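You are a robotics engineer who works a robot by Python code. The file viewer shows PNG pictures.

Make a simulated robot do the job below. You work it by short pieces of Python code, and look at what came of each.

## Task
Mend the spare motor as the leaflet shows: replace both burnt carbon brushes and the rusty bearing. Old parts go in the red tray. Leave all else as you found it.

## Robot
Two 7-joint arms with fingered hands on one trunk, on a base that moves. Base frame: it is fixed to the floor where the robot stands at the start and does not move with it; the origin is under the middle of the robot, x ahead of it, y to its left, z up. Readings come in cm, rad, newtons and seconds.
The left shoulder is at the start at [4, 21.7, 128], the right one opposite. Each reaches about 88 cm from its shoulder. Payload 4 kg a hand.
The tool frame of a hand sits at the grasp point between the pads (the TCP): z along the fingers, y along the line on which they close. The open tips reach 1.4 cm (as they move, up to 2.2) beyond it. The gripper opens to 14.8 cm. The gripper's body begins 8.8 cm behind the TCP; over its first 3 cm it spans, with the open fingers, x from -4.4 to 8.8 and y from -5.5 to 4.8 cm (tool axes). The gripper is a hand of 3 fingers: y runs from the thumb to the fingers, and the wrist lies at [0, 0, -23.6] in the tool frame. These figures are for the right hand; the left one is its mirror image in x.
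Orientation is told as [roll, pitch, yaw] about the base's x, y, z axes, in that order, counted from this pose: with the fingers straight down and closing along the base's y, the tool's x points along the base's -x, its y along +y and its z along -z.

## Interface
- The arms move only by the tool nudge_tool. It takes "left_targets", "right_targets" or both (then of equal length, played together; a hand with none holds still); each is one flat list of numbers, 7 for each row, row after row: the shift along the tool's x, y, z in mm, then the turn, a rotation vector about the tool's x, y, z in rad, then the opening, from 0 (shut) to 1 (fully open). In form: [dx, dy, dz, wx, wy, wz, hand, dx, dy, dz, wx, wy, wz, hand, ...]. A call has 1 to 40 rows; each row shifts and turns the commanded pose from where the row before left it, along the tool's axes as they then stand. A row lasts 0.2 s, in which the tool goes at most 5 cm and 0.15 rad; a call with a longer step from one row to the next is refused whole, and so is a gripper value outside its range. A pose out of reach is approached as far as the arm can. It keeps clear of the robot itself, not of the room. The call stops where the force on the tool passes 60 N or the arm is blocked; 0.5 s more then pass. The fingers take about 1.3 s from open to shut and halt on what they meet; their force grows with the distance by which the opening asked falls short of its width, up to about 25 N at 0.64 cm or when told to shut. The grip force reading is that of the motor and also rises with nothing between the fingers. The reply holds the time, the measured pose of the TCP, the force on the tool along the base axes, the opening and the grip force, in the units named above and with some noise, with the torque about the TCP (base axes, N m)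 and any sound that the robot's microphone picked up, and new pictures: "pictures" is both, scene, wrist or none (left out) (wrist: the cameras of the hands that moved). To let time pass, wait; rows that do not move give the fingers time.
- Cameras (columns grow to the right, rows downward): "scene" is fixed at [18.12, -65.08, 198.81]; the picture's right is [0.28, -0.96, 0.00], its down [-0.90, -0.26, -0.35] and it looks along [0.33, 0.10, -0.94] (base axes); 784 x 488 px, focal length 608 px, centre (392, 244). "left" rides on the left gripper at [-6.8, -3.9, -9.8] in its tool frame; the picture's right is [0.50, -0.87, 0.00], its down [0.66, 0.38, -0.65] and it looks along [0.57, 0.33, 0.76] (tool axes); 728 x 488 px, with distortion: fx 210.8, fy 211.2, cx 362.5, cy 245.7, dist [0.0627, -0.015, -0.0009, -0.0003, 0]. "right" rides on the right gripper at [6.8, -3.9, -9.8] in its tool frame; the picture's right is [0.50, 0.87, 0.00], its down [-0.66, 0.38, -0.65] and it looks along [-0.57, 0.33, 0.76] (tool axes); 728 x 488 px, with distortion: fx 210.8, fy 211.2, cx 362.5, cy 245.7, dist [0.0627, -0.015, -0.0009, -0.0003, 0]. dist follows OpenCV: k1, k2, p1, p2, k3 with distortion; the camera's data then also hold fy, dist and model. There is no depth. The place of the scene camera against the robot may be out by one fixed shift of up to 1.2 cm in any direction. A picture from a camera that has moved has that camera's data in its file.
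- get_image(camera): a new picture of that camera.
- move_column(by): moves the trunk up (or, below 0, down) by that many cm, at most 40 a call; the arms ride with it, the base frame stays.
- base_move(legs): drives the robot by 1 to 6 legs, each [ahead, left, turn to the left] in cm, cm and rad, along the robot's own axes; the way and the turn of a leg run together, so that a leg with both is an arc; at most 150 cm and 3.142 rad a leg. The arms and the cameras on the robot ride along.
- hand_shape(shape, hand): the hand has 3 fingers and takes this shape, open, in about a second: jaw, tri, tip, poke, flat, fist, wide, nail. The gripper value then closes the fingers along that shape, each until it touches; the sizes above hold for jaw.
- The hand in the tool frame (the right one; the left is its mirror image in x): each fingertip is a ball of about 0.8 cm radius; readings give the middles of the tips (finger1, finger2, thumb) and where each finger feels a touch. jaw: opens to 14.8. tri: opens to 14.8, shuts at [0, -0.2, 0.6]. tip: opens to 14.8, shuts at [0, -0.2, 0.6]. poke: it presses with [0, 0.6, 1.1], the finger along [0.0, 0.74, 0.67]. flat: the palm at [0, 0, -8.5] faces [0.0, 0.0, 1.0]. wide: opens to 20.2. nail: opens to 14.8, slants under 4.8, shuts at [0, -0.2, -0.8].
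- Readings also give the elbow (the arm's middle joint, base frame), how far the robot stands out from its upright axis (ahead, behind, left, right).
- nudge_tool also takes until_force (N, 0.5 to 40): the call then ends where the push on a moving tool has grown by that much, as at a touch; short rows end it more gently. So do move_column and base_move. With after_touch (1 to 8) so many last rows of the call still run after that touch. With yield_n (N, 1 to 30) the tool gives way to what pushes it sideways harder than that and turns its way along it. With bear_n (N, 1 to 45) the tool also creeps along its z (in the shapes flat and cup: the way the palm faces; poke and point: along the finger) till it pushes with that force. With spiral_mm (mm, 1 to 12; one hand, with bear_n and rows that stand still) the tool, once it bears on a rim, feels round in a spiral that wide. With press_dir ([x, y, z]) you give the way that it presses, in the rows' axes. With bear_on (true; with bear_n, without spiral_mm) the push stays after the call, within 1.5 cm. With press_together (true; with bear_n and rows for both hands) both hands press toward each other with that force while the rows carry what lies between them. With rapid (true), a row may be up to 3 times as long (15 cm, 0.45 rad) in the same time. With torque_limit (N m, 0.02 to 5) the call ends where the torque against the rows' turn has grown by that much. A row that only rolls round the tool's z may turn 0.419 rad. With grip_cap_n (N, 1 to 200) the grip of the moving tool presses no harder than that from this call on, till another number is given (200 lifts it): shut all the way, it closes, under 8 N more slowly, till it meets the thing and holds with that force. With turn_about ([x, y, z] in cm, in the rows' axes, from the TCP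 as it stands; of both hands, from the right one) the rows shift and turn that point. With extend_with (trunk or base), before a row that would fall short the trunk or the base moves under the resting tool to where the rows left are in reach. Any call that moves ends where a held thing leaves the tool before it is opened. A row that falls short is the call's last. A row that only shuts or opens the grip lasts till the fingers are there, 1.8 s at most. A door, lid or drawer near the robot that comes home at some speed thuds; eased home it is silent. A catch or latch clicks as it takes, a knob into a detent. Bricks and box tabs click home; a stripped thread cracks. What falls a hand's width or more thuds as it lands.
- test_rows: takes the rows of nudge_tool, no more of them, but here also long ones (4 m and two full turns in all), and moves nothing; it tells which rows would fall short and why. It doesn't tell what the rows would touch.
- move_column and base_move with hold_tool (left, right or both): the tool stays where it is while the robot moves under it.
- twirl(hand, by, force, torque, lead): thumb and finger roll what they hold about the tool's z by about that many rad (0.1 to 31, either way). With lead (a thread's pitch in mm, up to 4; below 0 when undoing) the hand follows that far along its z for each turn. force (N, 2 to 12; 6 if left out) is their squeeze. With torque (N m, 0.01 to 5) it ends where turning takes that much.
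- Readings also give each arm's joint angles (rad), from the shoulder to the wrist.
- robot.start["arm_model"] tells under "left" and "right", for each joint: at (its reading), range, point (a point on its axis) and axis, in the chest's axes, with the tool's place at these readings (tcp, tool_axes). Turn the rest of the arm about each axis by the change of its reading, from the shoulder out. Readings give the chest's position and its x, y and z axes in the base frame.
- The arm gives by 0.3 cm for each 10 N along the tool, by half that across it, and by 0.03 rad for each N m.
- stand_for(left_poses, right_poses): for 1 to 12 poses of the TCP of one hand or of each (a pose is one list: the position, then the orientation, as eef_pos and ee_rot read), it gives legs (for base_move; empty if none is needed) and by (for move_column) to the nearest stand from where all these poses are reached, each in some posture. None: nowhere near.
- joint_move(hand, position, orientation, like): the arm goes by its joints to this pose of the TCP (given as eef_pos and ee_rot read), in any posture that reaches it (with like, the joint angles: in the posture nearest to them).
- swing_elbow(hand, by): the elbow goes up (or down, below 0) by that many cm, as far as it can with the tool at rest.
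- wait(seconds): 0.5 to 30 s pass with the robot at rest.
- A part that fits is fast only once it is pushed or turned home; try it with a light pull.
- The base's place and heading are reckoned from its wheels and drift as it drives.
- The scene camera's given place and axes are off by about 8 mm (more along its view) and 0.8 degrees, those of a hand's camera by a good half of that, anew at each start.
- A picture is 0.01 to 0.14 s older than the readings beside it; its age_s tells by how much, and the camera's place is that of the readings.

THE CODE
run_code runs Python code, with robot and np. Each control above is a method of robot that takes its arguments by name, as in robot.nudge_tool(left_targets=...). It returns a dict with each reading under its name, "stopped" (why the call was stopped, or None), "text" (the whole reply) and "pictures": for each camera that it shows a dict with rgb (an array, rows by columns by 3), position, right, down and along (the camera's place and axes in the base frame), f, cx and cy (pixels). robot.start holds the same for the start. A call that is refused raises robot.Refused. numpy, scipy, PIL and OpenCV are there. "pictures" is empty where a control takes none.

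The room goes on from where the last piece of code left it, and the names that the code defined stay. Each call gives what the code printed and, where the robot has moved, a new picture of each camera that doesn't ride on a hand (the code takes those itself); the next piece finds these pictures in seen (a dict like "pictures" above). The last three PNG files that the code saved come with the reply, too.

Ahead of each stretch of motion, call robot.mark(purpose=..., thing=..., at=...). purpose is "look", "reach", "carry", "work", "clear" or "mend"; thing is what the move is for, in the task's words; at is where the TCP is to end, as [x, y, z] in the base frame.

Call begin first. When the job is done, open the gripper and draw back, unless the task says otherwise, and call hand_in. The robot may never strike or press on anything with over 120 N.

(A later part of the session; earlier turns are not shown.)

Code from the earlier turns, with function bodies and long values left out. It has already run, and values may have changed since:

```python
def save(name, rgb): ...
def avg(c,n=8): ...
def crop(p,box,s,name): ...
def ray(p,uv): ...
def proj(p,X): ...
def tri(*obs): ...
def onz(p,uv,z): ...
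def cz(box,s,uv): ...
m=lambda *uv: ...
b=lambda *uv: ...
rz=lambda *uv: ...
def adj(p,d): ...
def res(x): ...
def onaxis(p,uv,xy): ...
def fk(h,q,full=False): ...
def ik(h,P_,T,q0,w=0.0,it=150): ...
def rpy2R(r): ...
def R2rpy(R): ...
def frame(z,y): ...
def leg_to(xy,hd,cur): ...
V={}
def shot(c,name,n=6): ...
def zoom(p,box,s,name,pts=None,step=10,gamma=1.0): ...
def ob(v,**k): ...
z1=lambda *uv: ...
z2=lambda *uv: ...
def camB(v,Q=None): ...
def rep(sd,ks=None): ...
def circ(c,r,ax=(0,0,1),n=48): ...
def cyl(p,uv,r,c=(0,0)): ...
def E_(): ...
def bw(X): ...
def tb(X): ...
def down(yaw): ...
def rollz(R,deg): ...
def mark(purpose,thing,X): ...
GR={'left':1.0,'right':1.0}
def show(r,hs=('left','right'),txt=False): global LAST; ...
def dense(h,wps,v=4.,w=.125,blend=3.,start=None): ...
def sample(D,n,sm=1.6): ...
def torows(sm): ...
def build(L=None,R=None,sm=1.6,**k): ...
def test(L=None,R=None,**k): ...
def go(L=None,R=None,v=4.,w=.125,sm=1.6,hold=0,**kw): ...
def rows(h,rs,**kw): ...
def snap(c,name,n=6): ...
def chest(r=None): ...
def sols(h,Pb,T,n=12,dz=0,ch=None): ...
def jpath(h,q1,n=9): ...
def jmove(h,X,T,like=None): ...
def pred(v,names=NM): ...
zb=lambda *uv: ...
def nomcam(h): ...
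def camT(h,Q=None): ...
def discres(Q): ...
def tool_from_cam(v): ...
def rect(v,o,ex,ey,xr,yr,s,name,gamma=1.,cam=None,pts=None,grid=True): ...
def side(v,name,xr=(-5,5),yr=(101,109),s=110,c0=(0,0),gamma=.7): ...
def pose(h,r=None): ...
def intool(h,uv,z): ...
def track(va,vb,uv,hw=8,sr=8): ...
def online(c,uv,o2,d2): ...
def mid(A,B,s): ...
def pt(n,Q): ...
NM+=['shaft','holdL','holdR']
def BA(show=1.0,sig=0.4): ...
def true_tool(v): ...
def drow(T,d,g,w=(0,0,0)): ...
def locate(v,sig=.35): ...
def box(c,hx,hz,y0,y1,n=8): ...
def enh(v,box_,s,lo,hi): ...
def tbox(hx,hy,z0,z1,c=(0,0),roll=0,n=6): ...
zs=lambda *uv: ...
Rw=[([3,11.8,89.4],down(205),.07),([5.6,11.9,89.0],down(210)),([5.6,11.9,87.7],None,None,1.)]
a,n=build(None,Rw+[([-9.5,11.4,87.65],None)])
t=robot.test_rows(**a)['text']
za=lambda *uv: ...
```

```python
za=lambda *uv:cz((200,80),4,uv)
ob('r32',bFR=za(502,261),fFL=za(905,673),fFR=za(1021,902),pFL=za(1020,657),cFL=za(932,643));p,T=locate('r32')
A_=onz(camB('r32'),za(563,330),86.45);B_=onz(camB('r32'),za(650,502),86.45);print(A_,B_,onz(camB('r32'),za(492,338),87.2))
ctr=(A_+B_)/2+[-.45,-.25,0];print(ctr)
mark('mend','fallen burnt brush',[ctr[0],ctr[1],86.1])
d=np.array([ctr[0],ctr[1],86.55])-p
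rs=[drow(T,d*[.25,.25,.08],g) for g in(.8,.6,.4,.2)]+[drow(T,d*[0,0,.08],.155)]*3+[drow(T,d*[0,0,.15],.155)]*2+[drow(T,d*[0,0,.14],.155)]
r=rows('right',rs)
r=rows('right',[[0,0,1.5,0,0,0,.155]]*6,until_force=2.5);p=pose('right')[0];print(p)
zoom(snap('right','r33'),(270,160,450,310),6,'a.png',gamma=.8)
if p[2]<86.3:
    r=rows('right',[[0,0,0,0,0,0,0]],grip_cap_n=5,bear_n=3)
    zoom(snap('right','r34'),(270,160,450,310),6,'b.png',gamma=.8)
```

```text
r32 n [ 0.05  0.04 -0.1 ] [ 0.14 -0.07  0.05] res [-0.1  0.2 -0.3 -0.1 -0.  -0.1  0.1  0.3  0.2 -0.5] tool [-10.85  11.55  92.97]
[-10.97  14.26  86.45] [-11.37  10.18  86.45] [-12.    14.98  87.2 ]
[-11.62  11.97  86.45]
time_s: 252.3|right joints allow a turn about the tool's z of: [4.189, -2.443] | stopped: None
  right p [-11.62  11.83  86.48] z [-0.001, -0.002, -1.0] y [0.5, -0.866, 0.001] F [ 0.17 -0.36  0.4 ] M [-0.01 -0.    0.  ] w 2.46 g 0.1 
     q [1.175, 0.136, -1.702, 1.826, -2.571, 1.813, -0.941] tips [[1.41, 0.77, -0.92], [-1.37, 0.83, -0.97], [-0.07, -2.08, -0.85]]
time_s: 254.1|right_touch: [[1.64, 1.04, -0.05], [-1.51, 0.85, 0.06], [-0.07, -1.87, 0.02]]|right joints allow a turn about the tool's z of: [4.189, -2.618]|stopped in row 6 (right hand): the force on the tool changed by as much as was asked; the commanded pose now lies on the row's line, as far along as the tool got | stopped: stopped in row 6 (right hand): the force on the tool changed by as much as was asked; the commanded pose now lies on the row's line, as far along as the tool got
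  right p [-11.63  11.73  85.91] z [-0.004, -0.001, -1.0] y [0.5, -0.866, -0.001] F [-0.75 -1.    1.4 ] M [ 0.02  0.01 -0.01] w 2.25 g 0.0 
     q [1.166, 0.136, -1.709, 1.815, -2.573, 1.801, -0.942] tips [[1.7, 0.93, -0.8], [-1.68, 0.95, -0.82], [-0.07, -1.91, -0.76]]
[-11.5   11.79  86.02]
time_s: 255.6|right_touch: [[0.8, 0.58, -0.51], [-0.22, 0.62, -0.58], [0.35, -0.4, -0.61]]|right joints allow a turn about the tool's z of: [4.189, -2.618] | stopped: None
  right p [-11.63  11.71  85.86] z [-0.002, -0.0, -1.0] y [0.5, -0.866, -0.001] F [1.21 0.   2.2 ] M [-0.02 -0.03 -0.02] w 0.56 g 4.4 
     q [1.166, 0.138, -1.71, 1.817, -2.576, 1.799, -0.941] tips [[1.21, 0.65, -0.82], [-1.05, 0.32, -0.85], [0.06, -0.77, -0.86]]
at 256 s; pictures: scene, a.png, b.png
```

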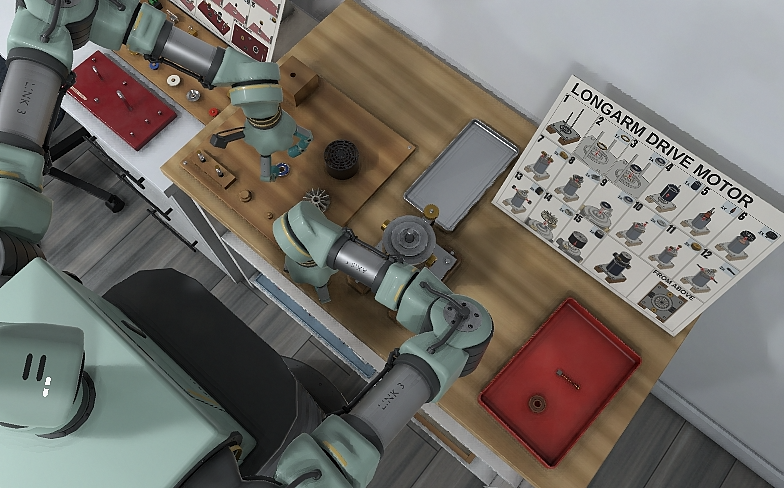

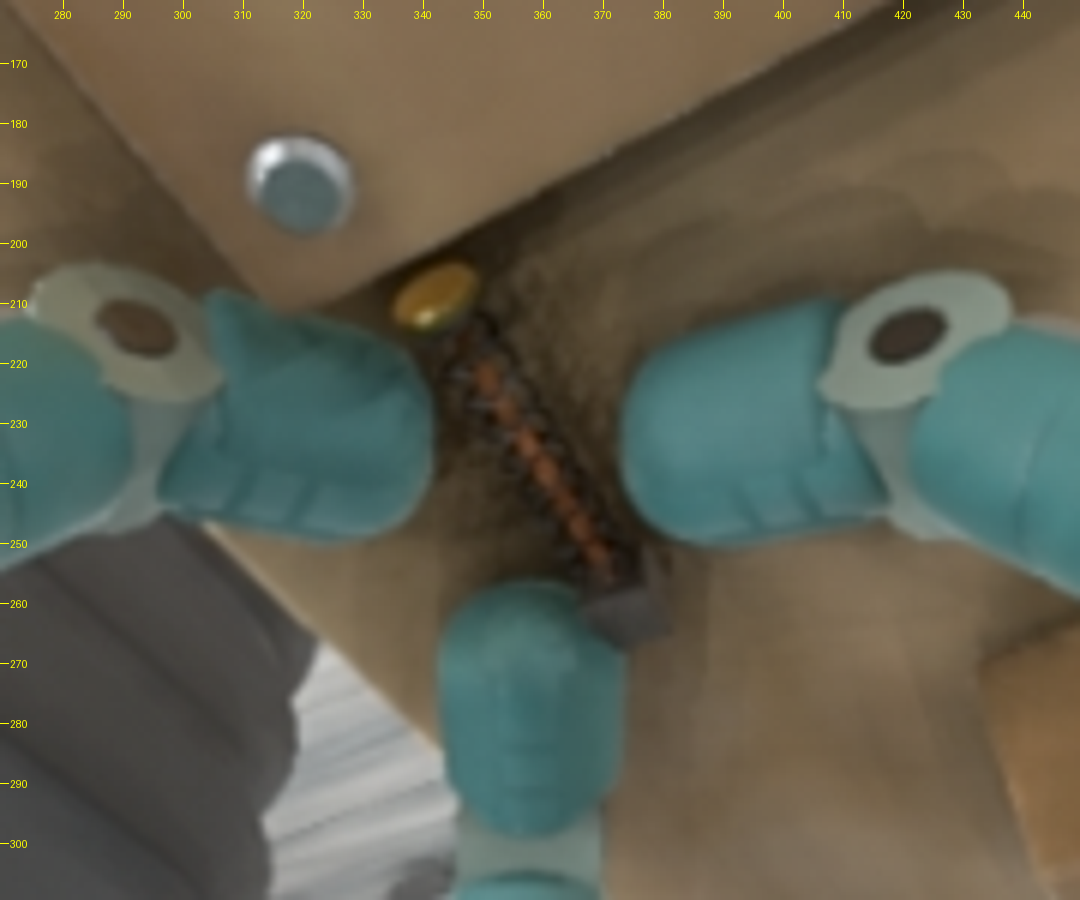

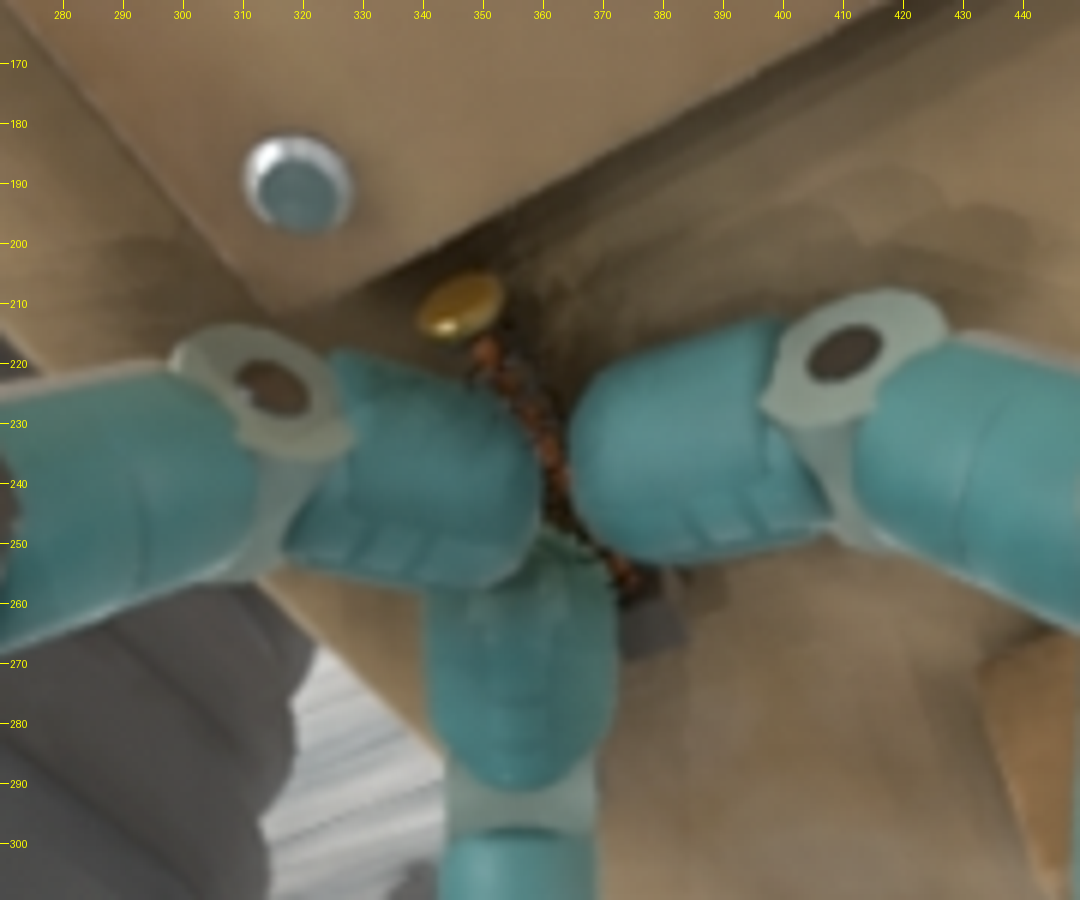

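```python
mark('mend','fallen burnt brush',[-11.6,11.8,88])
r=rows('right',[[0,0,-5,0,0,0,0],[0,0,-8,0,0,0,0],[0,0,-8,0,0,0,0]])
zoom(snap('right','r35'),(270,160,450,310),6,'b.png',gamma=.8)
print(track('r34','r35',(346,210),8),track('r34','r35',(378,264),6))
```

```text
time_s: 256.8|right_touch: [[0.64, 0.64, -0.68], [-0.31, 0.56, -0.53], [0.42, -0.34, -0.46]]|right joints allow a turn about the tool's z of: [4.189, -2.443] | stopped: None
  right p [-11.53  11.8   87.94] z [-0.001, -0.002, -1.0] y [0.5, -0.866, 0.001] F [ 0.11  0.49 -0.7 ] M [-0.02  0.01 -0.05] w 0.47 g 5.0 
     q [1.204, 0.14, -1.695, 1.85, -2.546, 1.829, -0.934] tips [[1.21, 0.65, -0.82], [-0.94, 0.51, -0.87], [0.01, -0.65, -0.78]]
(array([ 0.  , -0.33]), 0.668) (array([ 0.17, -0.33]), 0.919)
at 257 s; pictures: scene, b.png
```

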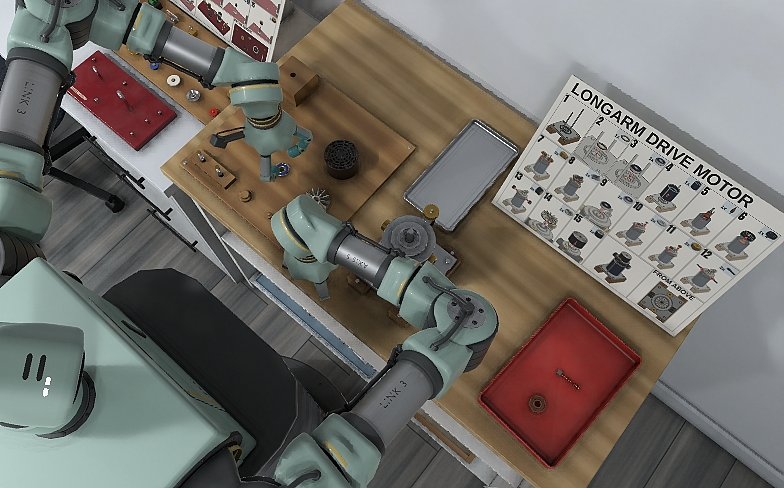

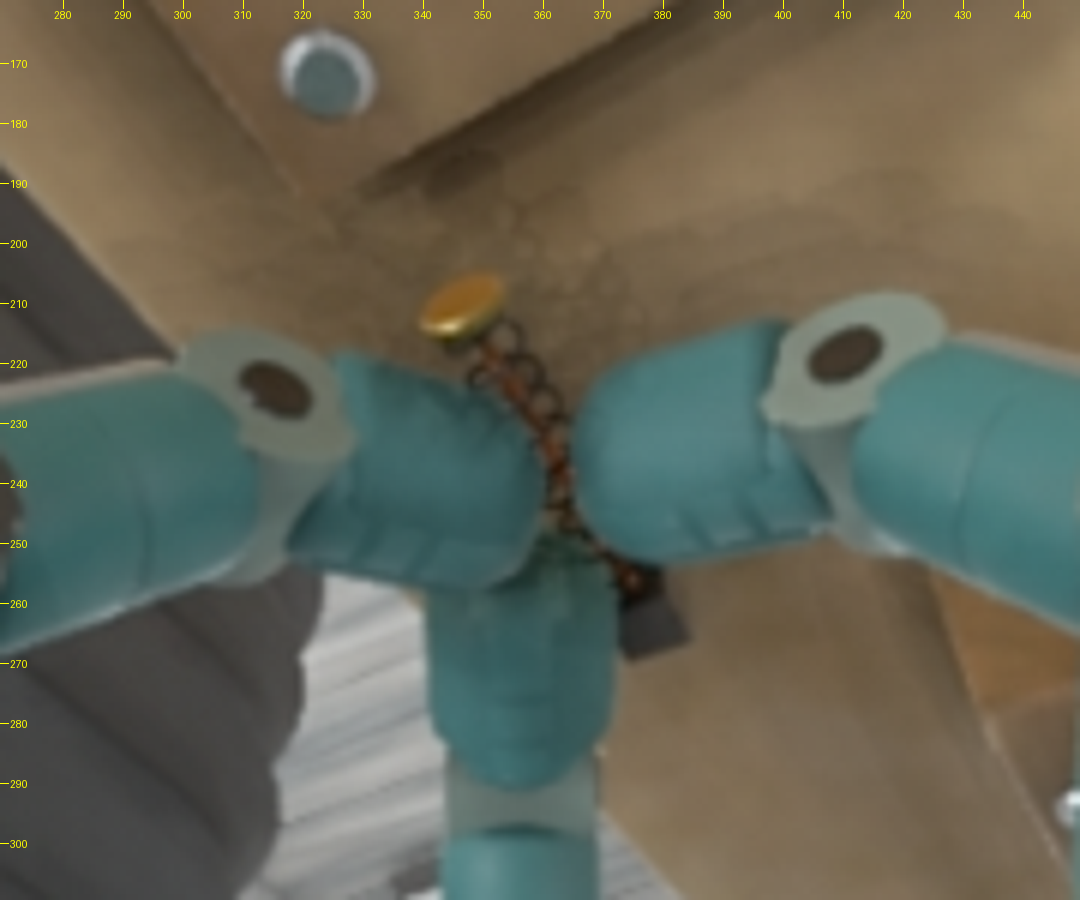

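```python
GR['right']=0.
Rw=[([-9,12,96],None),([-5,11,109],None),([-2,-12,109.5],None),([8,-33,99],down(205)),([8.3,-34,87.5],None)]
a,n=build(None,Rw,v=4.6);t=robot.test_rows(**a)['text'];print(t)
if 'every row is in reach' in t:
    mark('carry','left burnt brush',[8.3,-34,86.4]);r=go(None,Rw,v=4.6)
    if not r['stopped']:
        r=rows('right',[[0,0,2.5,0,0,0,0]]*7,until_force=2)
    zoom(snap('right','r36'),(150,60,578,360),2.5,'right.png',gamma=.9);print(tool_from_cam('r36')[0])
```

```text
every row is in reach
right fingertips at the last pose, as now bent (base frame): [[48.8, -95.2, 88.2], [46.6, -95.1, 88.3], [47.5, -93.8, 88.3]]
time_s: 262.0|right_touch: [[0.73, 0.61, -0.65], [-0.23, 0.61, -0.48], [0.33, -0.3, -0.48]]|right joints allow a turn about the tool's z of: [5.411, -0.873] | stopped: None
  right p [  8.41 -34.02  87.28] z [-0.003, -0.004, -1.0] y [0.426, -0.905, 0.002] F [ 0.12 -0.27  0.1 ] M [ 0.02 -0.04  0.  ] w 0.45 g 4.5 
     q [1.3, 0.817, -1.632, 1.105, -2.058, 1.489, -2.149] tips [[1.21, 0.65, -0.82], [-0.88, 0.44, -0.86], [0.01, -0.65, -0.78]]
time_s: 263.8|right_touch: [[0.64, 0.57, -0.46], [-0.31, 0.45, -0.54], [0.44, -0.27, -0.48]]|right joints allow a turn about the tool's z of: [5.411, -0.873]|stopped in row 6 (right hand): the force on the tool changed by as much as was asked; the commanded pose now lies on the row's line, as far along as the tool got | stopped: stopped in row 6 (right hand): the force on the tool changed by as much as was asked; the commanded pose now lies on the row's line, as far along as the tool got
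  right p [  8.42 -33.98  86.38] z [-0.003, -0.004, -1.0] y [0.426, -0.905, 0.002] F [-0.25  0.55  0.  ] M [0.04 0.02 0.01] w 0.5 g 5.0 
     q [1.283, 0.808, -1.63, 1.086, -2.054, 1.47, -2.15] tips [[1.21, 0.65, -0.82], [-0.88, 0.44, -0.86], [0.01, -0.65, -0.78]]
[  8.36 -33.96  86.32]
at 264 s; pictures: scene, right.png
```

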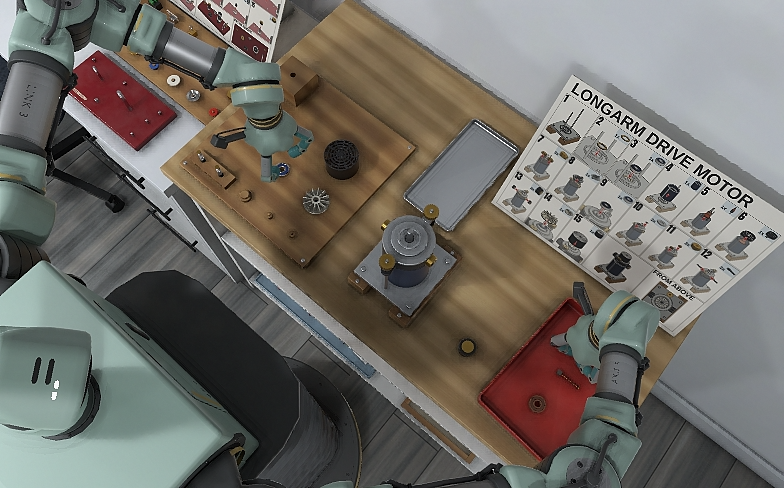

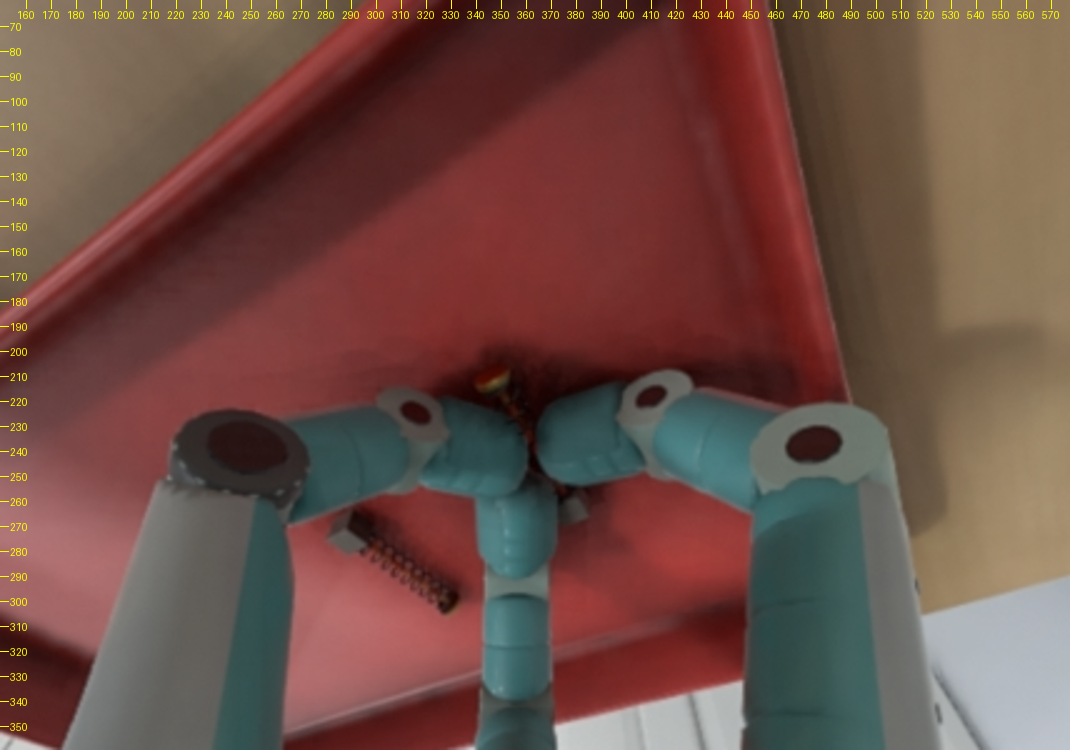

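```python
mark('clear','left burnt brush',[0,-28,110])
rows('right',[[0,0,0,0,0,0,.15]])
p,T=pose('left');X=onz(camB('l22'),(365.0,192.3),88.07);print(p,X,tool_from_cam('l22')[0])
mark('reach','new bearing',[X[0],X[1],87.55])
go([([X[0],X[1],89.5],down(180),.25),([X[0],X[1],87.55],None,None,1.)],[([8,-34,93],None),([-2,-27,111],down(205))],hold=1)
zoom(snap('left','l23'),(290,160,440,290),7,'a.png',gamma=.9);print(tool_from_cam('l23')[0])
c=camT('left');zoom(V['l23'],(290,160,440,290),7,'a.png',proj(c,np.vstack([circ((0,0,-.52),1.45,n=32),circ((0,0,-.52),.5,n=16)])),gamma=.9)
```

```text
time_s: 265.2|left_mean force: [0.07, -0.07, -0.11]|right_mean force: [0.11, 0.04, 0.11]|right_touch: [-, -, [-0.01, -1.89, 0.03]]|right joints allow a turn about the tool's z of: [5.411, -0.873] | stopped: None
  right p [  8.39 -33.99  86.42] z [-0.003, -0.004, -1.0] y [0.426, -0.905, 0.002] F [ 0.21 -0.46  0.1 ] M [ 0.01 -0.    0.03] w 2.24 g 0.0 
     q [1.283, 0.808, -1.63, 1.086, -2.054, 1.47, -2.152] tips [[1.69, 0.98, -0.76], [-1.61, 0.92, -0.75], [0.02, -1.97, -0.85]]
[ 0.17 31.83 92.5 ] [ 0.14 31.98 88.07] [ 0.23 31.93 92.53]
time_s: 267.6|left joints allow a turn about the tool's z of: [5.411, -0.698]|right joints allow a turn about the tool's z of: [5.411, -1.047] | stopped: None
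  left p [ 0.23 31.96 87.56] z [0.002, 0.0, -1.0] y [0.0, -1.0, 0.0] F [-0.06 -0.36 -0.1 ] M [-0.01  0.   -0.01] w 3.8 g 0.1 
     q [1.609, 0.688, -2.197, 1.74, -1.965, 1.134, 2.342] tips [[-2.33, 1.29, -0.78], [2.26, 1.39, -0.77], [-0.01, -2.68, -0.85]]
  right p [ -2.08 -27.23 111.03] z [-0.003, 0.002, -1.0] y [0.425, -0.905, -0.003] F [0.19 0.31 0.2 ] M [-0.    0.01  0.02] w 2.26 g 0.2 
     q [1.798, 1.061, -1.656, 1.84, -2.107, 2.019, -1.913] tips [[1.69, 0.98, -0.76], [-1.61, 0.92, -0.75], [0.02, -1.97, -0.85]]
[ 0.12 31.96 87.52]
at 268 s; pictures: scene, a.png
```

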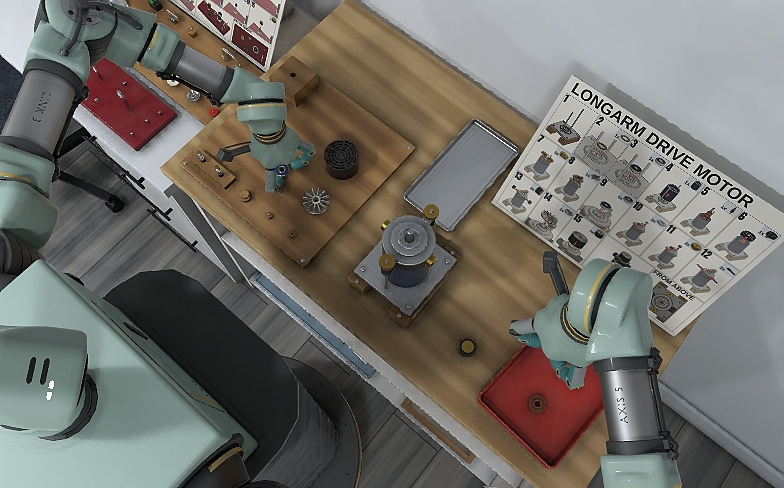

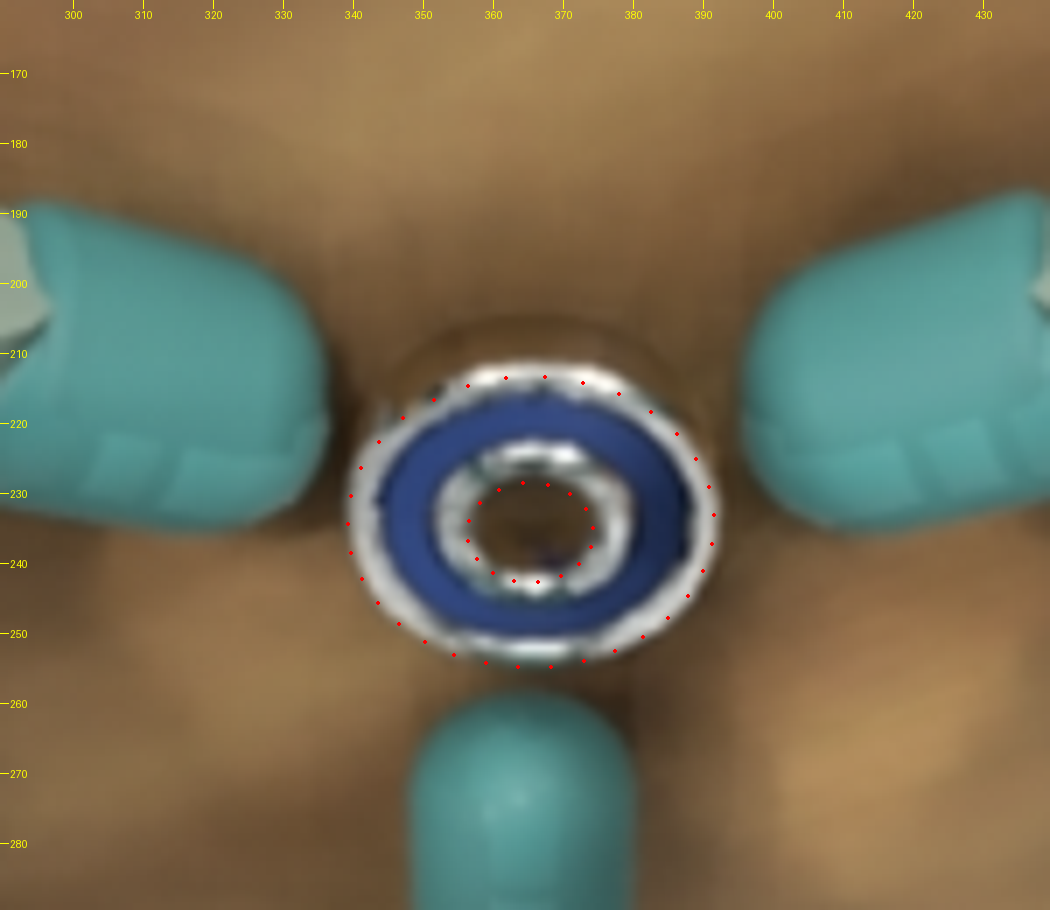

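```python
r=rows('left',[[0,0,0,0,0,0,0]],grip_cap_n=12)
mark('carry','new bearing',[0,0,108.3])
r=rows('left',[[0,0,-5,0,0,0,0],[0,0,-8,0,0,0,0]])
c=camT('left');zoom(snap('left','l24'),(290,160,440,290),7,'a.png',proj(c,np.vstack([circ((0,0,-.45),1.45,n=32),circ((0,0,-.45),.5,n=16)])),gamma=.9)
```

```text
time_s: 268.9|left_mean force: [-0.26, -0.08, 0.97]|left_touch: [[-1.11, 0.8, -0.18], [1.4, 0.4, -0.02], [-0.09, -1.61, -0.18]]|right_mean force: [0.03, 0.04, 0.0]|left joints allow a turn about the tool's z of: [5.411, -0.698] | stopped: None
  left p [ 0.15 31.79 87.66] z [0.002, 0.0, -1.0] y [0.0, -1.0, 0.0] F [-0.42 -0.52  2.6 ] M [-0.01 -0.06 -0.01] w 2.42 g 7.7 
     q [1.611, 0.689, -2.197, 1.742, -1.963, 1.136, 2.342] tips [[-1.63, 0.88, -0.84], [1.69, 0.86, -0.75], [0.0, -2.13, -0.85]]
time_s: 269.8|left_touch: [[-1.01, 0.89, -0.14], [1.52, 0.41, -0.13], [-0.09, -1.6, -0.07]]|left joints allow a turn about the tool's z of: [5.411, -0.698] | stopped: None
  left p [ 0.32 31.88 88.83] z [0.002, -0.002, -1.0] y [0.0, -1.0, 0.002] F [ 0.16 -0.59 -0.8 ] M [-0.    0.01 -0.05] w 2.26 g 8.4 
     q [1.635, 0.696, -2.194, 1.759, -1.957, 1.155, 2.335] tips [[-1.63, 0.88, -0.84], [1.81, 0.84, -0.8], [0.0, -2.13, -0.85]]
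at 270 s; pictures: scene, a.png
```

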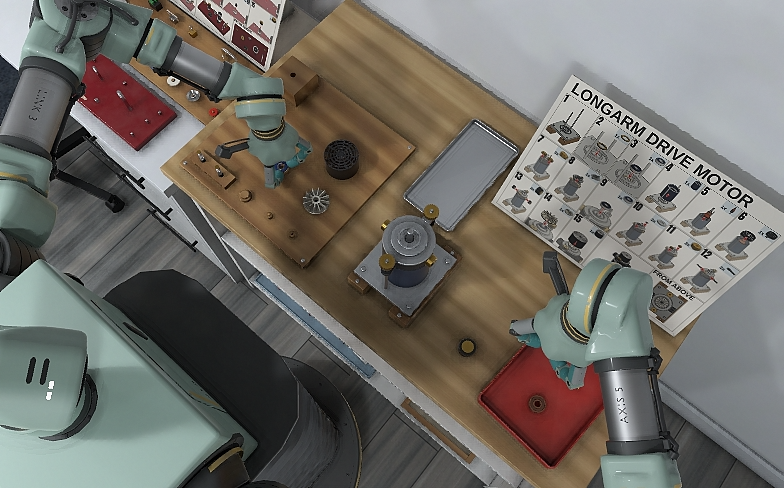

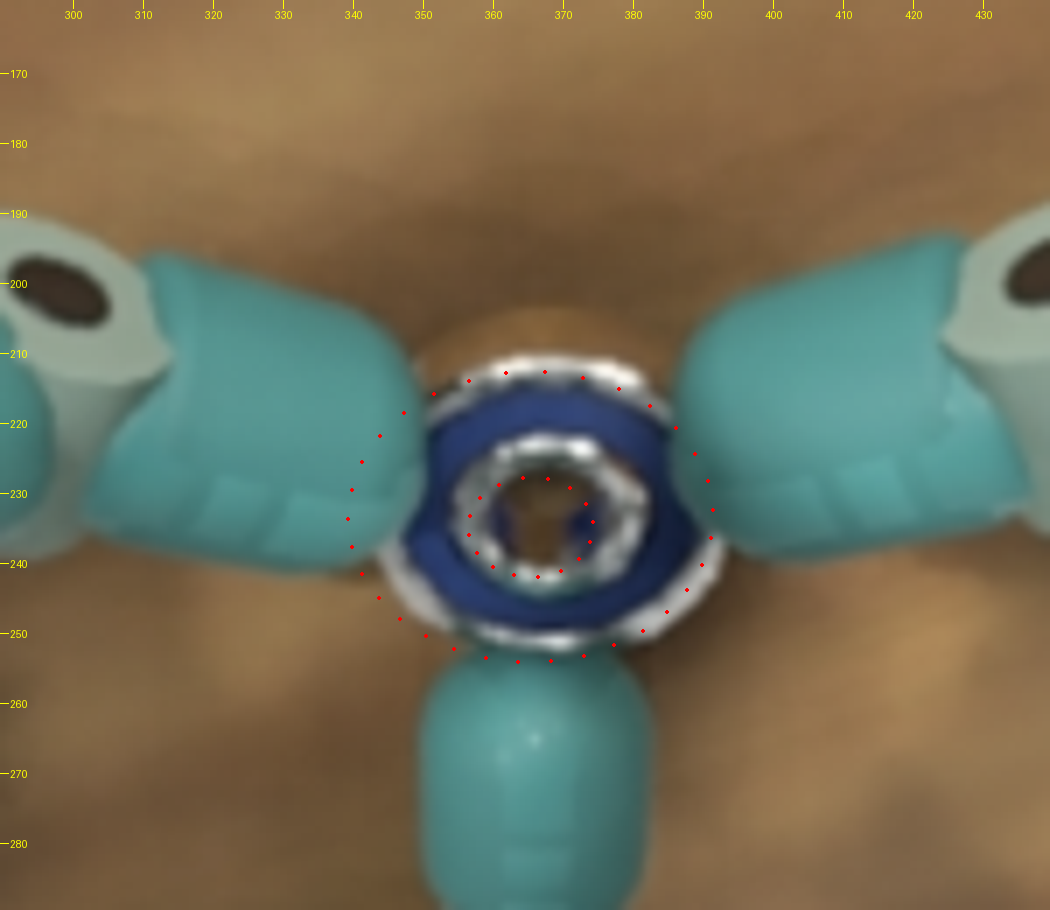

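```python
GR['left']=0.
mark('carry','new bearing',[0,0,108.2])
Lw=[([0.2,29,95],None),([0,13,109.5],down(180)),([0,0,109.5],None),([0,0,108.2],None,None,1.5)]
a,n=build(Lw);t=robot.test_rows(**a)['text'];print(t)
if 'every row is in reach' in t:
    r=go(Lw[:1]);snap('left','l25');sh=track('l24','l25',(367,232),14);print(sh)
    if np.linalg.norm(sh[0])<.8 and not r['stopped']:
        go(Lw[1:],hold=1);snap('left','l26');print(track('l24','l26',(367,232),14),tool_from_cam('l26')[0])
        zoom(V['l26'],(230,40,500,300),5,'a.png',pred('l26',NM),gamma=.9)
```

```text
every row is in reach
left fingertips at the last pose, as now bent (base frame): [[52.3, -60.3, 109.1], [55.4, -61.7, 109.1], [55.0, -58.2, 109.1]]
time_s: 271.1|left_touch: [[-0.99, 0.79, -0.1], [1.59, 0.38, -0.06], [-0.13, -1.57, -0.09]]|left joints allow a turn about the tool's z of: [5.411, -0.698] | stopped: None
  left p [ 0.28 28.98 95.09] z [0.002, 0.0, -1.0] y [0.0, -1.0, 0.0] F [-0.41 -0.3   0.3 ] M [-0.01  0.   -0.01] w 2.26 g 8.1 
     q [1.752, 0.67, -2.149, 1.834, -1.906, 1.276, 2.344] tips [[-1.63, 0.88, -0.84], [1.81, 0.84, -0.8], [0.0, -2.13, -0.85]]
(array([0.17, 0.17]), 0.84)
time_s: 275.1|left_touch: [[-1.06, 0.66, -0.02], [1.51, 0.44, -0.09], [-0.07, -1.73, -0.14]]|left joints allow a turn about the tool's z of: [5.411, -0.524] | stopped: None
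  left p [  0.1   -0.18 108.23] z [0.004, -0.002, -1.0] y [0.0, -1.0, 0.002] F [ 0.35  0.93 -0.5 ] M [ 0.01 -0.02  0.  ] w 2.23 g 8.5 
     q [1.894, -0.009, -1.904, 1.452, -1.651, 1.534, 2.487] tips [[-1.59, 0.82, -0.83], [1.75, 0.92, -0.81], [0.0, -2.13, -0.85]]
(array([ 0.67, -1.17]), 0.733) [ -0.02   0.08 108.16]
at 275 s; pictures: scene, a.png
```

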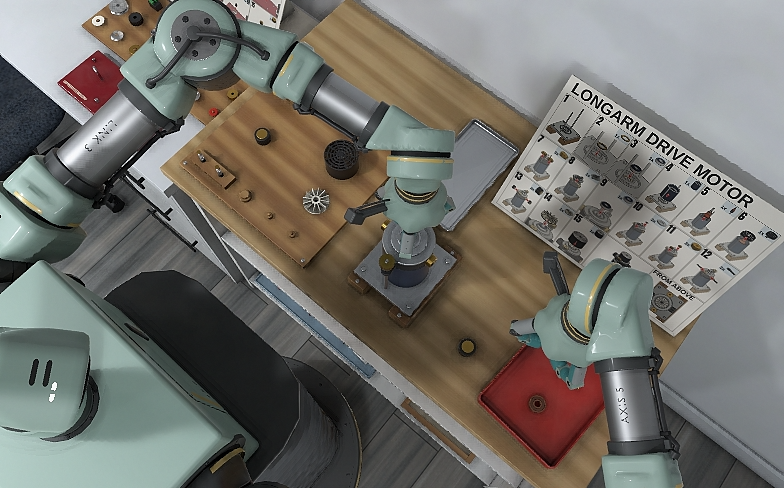

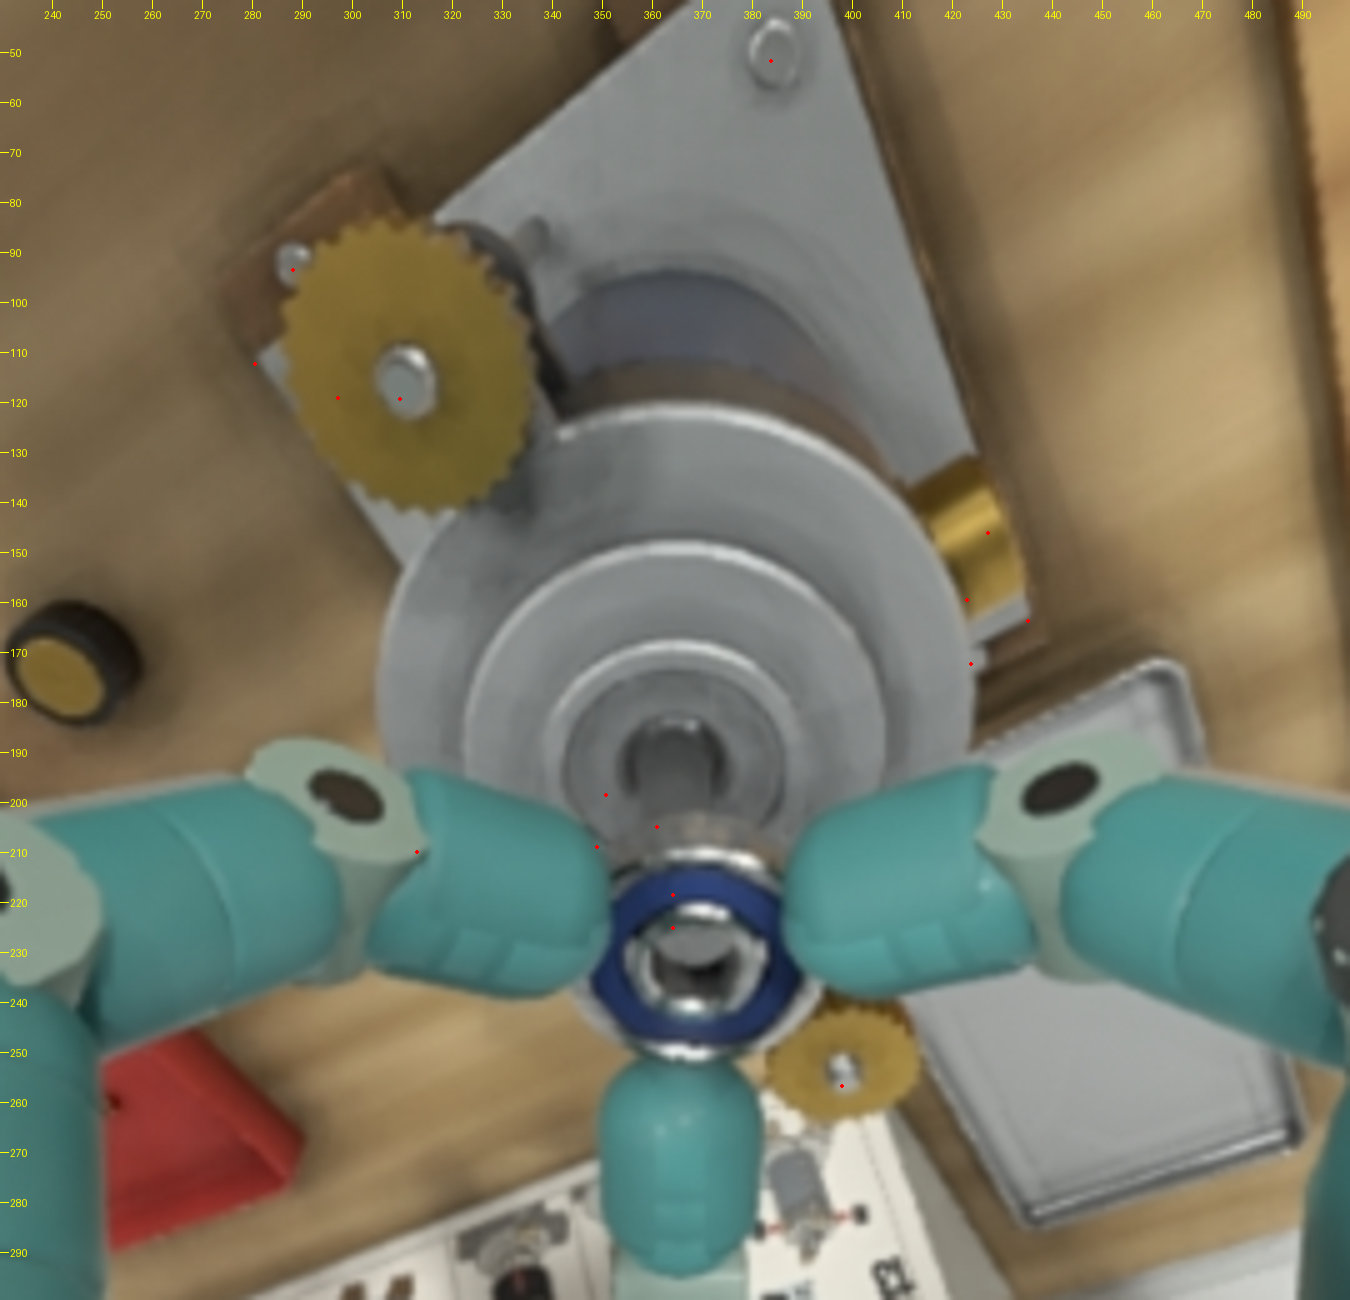

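```python
za=lambda *uv:cz((230,40),5,uv)
ob('l26',pFL=za(774,54),rodF=za(405,384),rodB=za(843,1076),fFR=za(293,263),cFR=za(254,357),cBL=za(1029,614));p,T=locate('l26')
def cfit(Pn):
    Pn=np.array(Pn);s=np.linalg.lstsq(np.c_[2*Pn,np.ones(len(Pn))],(Pn**2).sum(1),rcond=None)[0];return s[:2],np.sqrt(s[2]+s[:2]@s[:2])
print(cfit([(-1.04,.78),(1.53,.41),(-.1,-1.63)]))
c=camT('left')
for z in(-.45,-.35,-.25):print(z,onz(c,(368.3,231.0),z))
X=np.vstack([circ((0,0,104.1),1.5,n=36),circ((0,0,103.85),3.0,n=60),circ((0,0,106.88),.45,n=16),circ((0,0,103.8),.72,n=20)])
zoom(V['l26'],(320,140,415,260),10,'a.png',proj(camB('l26'),X),gamma=.9)
zoom(V['l26'],(335,195,400,260),14,'b.png',proj(c,np.vstack([circ((.05,-.16,-.35),1.45,n=32),circ((.05,-.16,-.35),.75,n=24),circ((.05,-.16,.55),1.45,n=32)])),gamma=.9)
```

```text
l26 n [ 0.01 -0.11  0.09] [ 0.   -0.08  0.06] res [-0.3 -0.3 -0.2  0.1  0.1  0.2  0.2 -0.1  0.4 -0.1 -0.1  0.2] tool [  0.05  -0.01 108.26]
(array([ 0.14, -0.15]), np.float64(1.5000965366390362))
-0.45 [-0.16 -0.28 -0.45]
-0.35 [-0.09 -0.25 -0.35]
-0.25 [-0.03 -0.21 -0.25]
at 275 s; pictures: a.png, b.png
```

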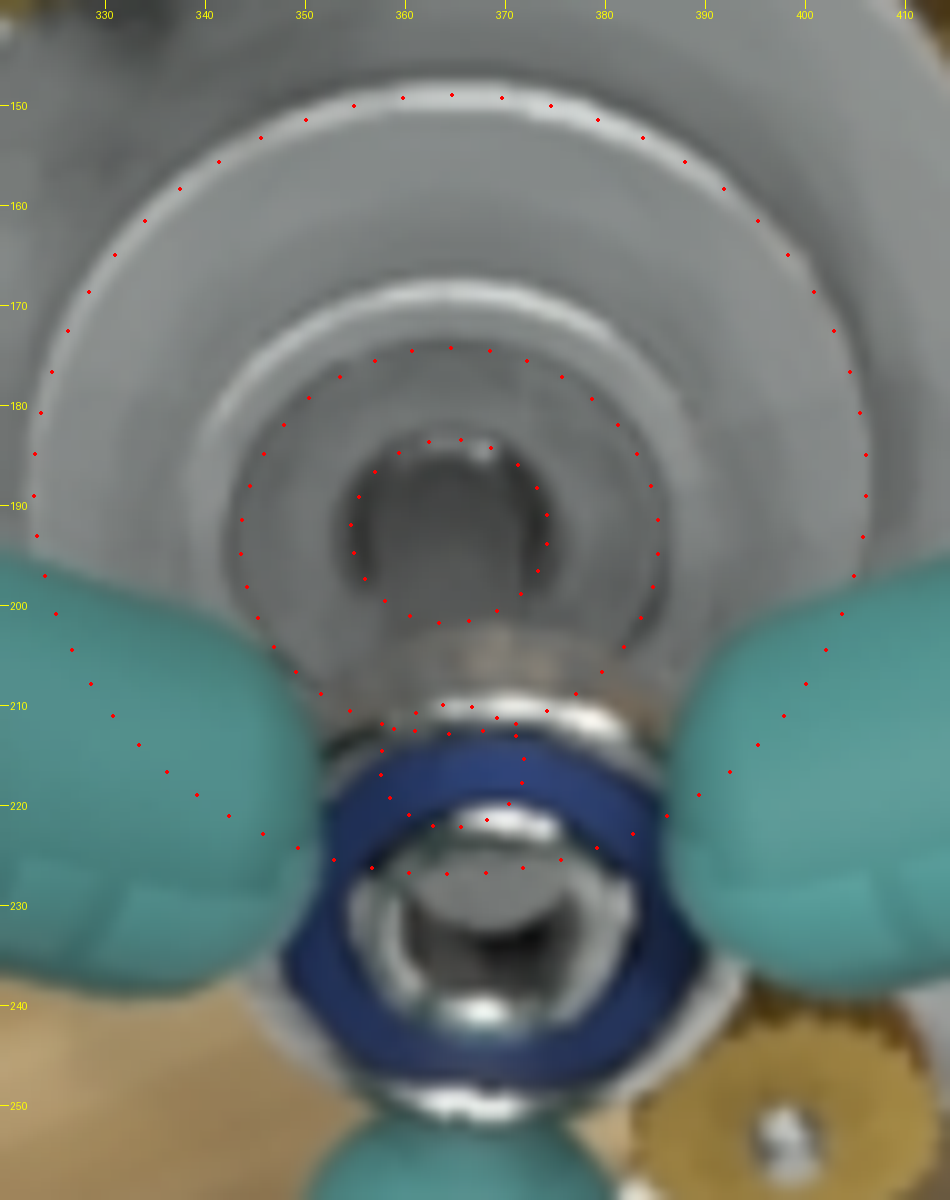

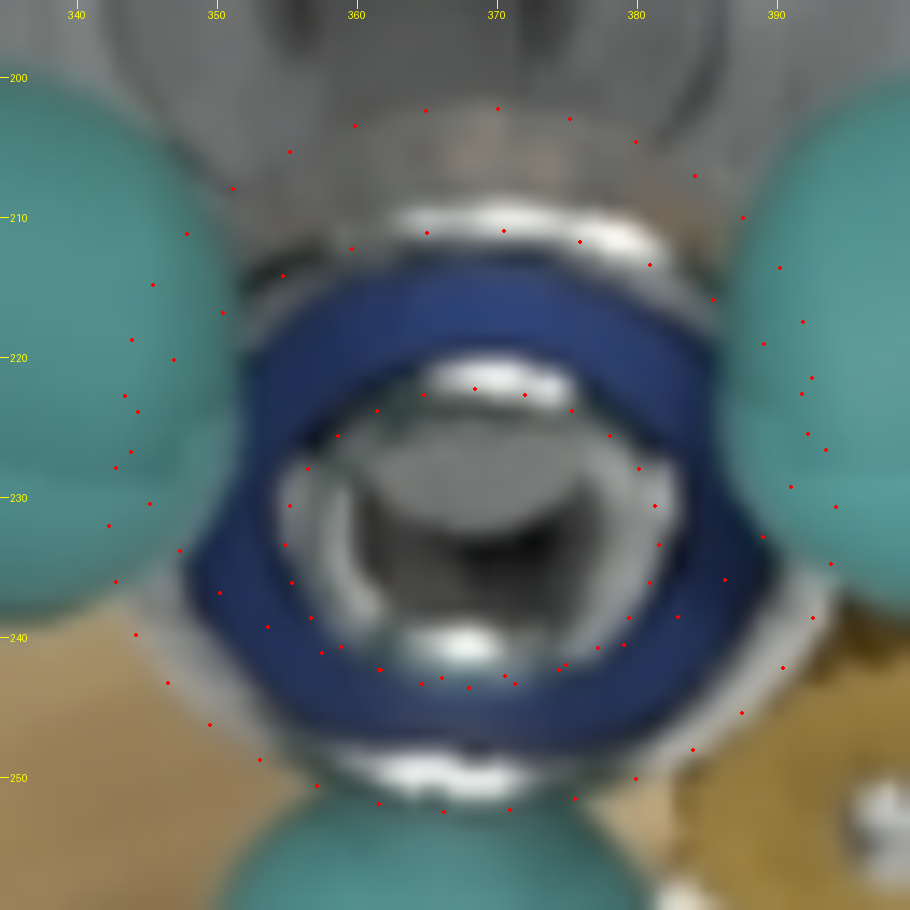

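```python
mark('work','new bearing',[0,-.2,104.5])
r=rows('left',[drow(T,[-.06,-.17,-.2],0),drow(T,[0,0,-.2],0)]+[drow(T,[0,0,-.25],0)]*4+[drow(T,[0,0,-.4],0)]*5+[drow(T,[0,0,-.2],0)]*5,until_force=3)
snap('left','l27');print(track('l26','l27',(367,232),14),tool_from_cam('l27')[0])
zoom(V['l27'],(300,160,430,290),8,'a.png',gamma=.9)
```

```text
time_s: 278.6|left_touch: [[-1.06, 0.77, 0.02], [1.31, 0.51, -0.15], [-0.07, -1.62, -0.08]]|left joints allow a turn about the tool's z of: [5.411, -0.524]|stopped in row 15 (left hand): the force on the tool changed by as much as was asked; the commanded pose now lies on the row's line, as far along as the tool got | stopped: stopped in row 15 (left hand): the force on the tool changed by as much as was asked; the commanded pose now lies on the row's line, as far along as the tool got
  left p [  0.02  -0.25 104.59] z [0.002, -0.002, -1.0] y [0.0, -1.0, 0.002] F [-0.99 -1.44 -0.8 ] M [0.   0.   0.01] w 2.26 g 11.3 
     q [1.831, -0.017, -1.93, 1.459, -1.691, 1.48, 2.532] tips [[-1.63, 0.85, -0.67], [1.72, 0.83, -0.87], [0.0, -2.13, -0.85]]
(array([-0.33, -0.17]), 0.602) [ -0.06  -0.12 104.64]
at 279 s; pictures: scene, a.png
```

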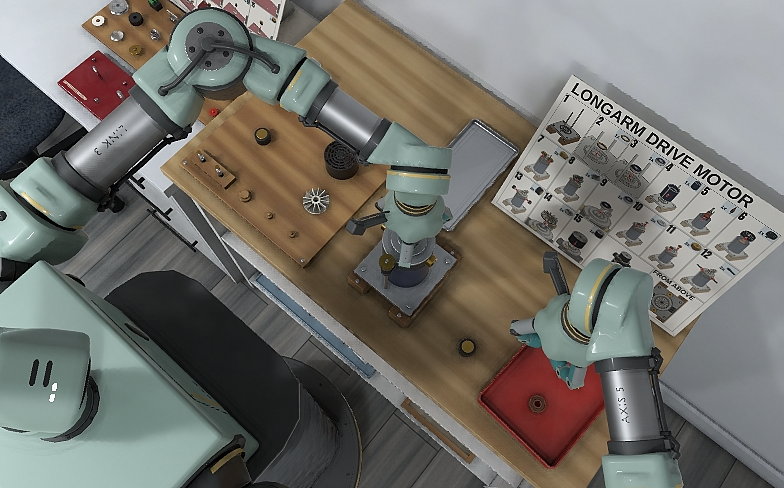

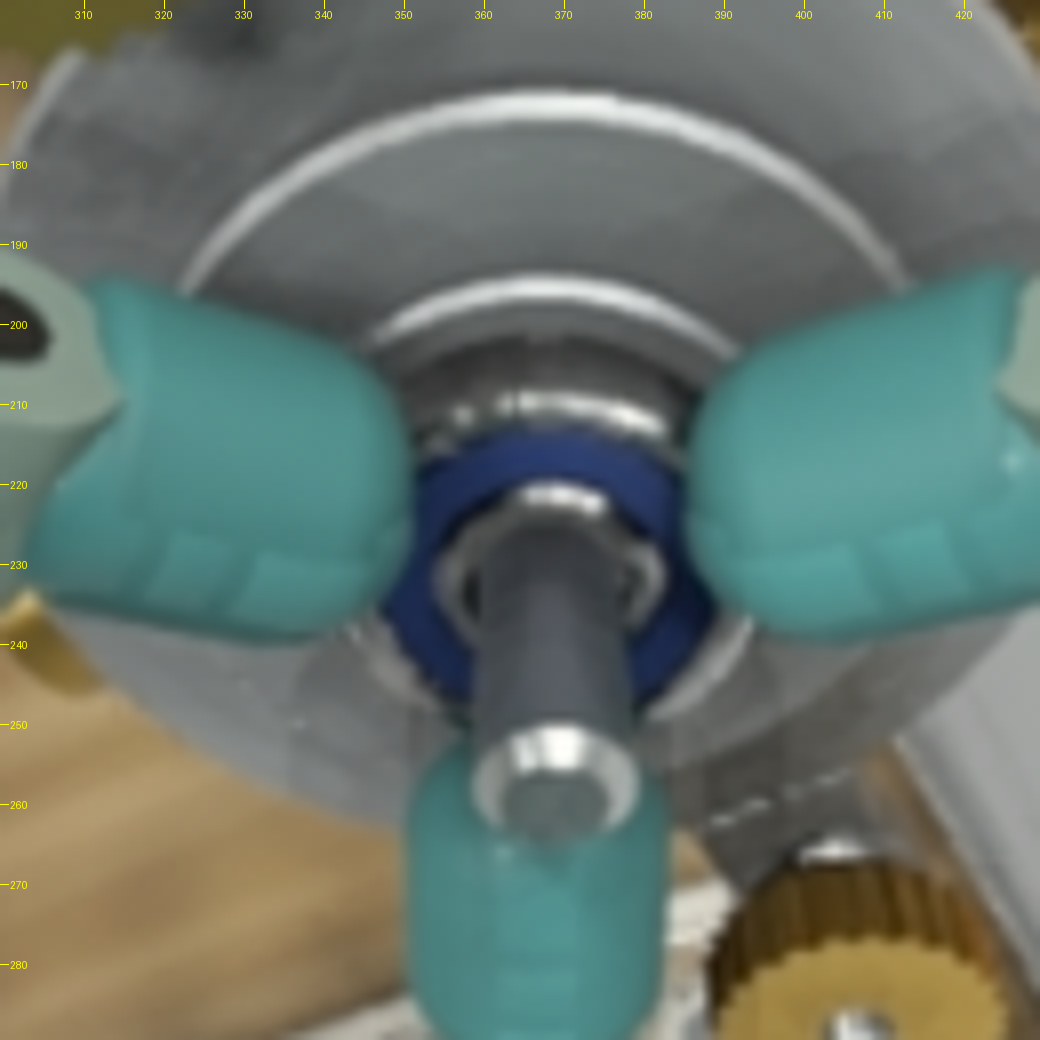

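```python
mark('work','new bearing',[0,-.15,104.45])
r=rows('left',[[0,0,0,0,0,0,0]]*8,bear_n=14)
snap('left','l28');print(track('l27','l28',(367,220),10),track('l27','l28',(369,258),8),tool_from_cam('l28')[0])
zoom(V['l28'],(300,160,430,290),8,'a.png',gamma=.9)
```

```text
time_s: 280.3|left_mean force: [-2.01, 0.74, 11.09]|left_touch: [[-1.01, 0.79, -0.21], [1.34, 0.65, -0.19], [-0.1, -1.68, -0.19]]|right_mean force: [0.02, -0.03, 0.16]|left joints allow a turn about the tool's z of: [5.411, -0.524] | stopped: None
  left p [ -0.    -0.24 104.4 ] z [0.005, -0.004, -1.0] y [-0.001, -1.0, 0.004] F [-2.81 -0.84 13.9 ] M [0.04 0.02 0.04] w 2.4 g 11.7 
     q [1.822, -0.017, -1.932, 1.454, -1.695, 1.475, 2.532] tips [[-1.63, 0.79, -0.75], [1.69, 0.75, -0.91], [-0.03, -2.07, -0.83]]
(array([0.17, 1.83]), 0.92) (array([-0.17,  2.83]), 0.984) [  0.01  -0.15 104.3 ]
at 280 s; pictures: scene, a.png
```

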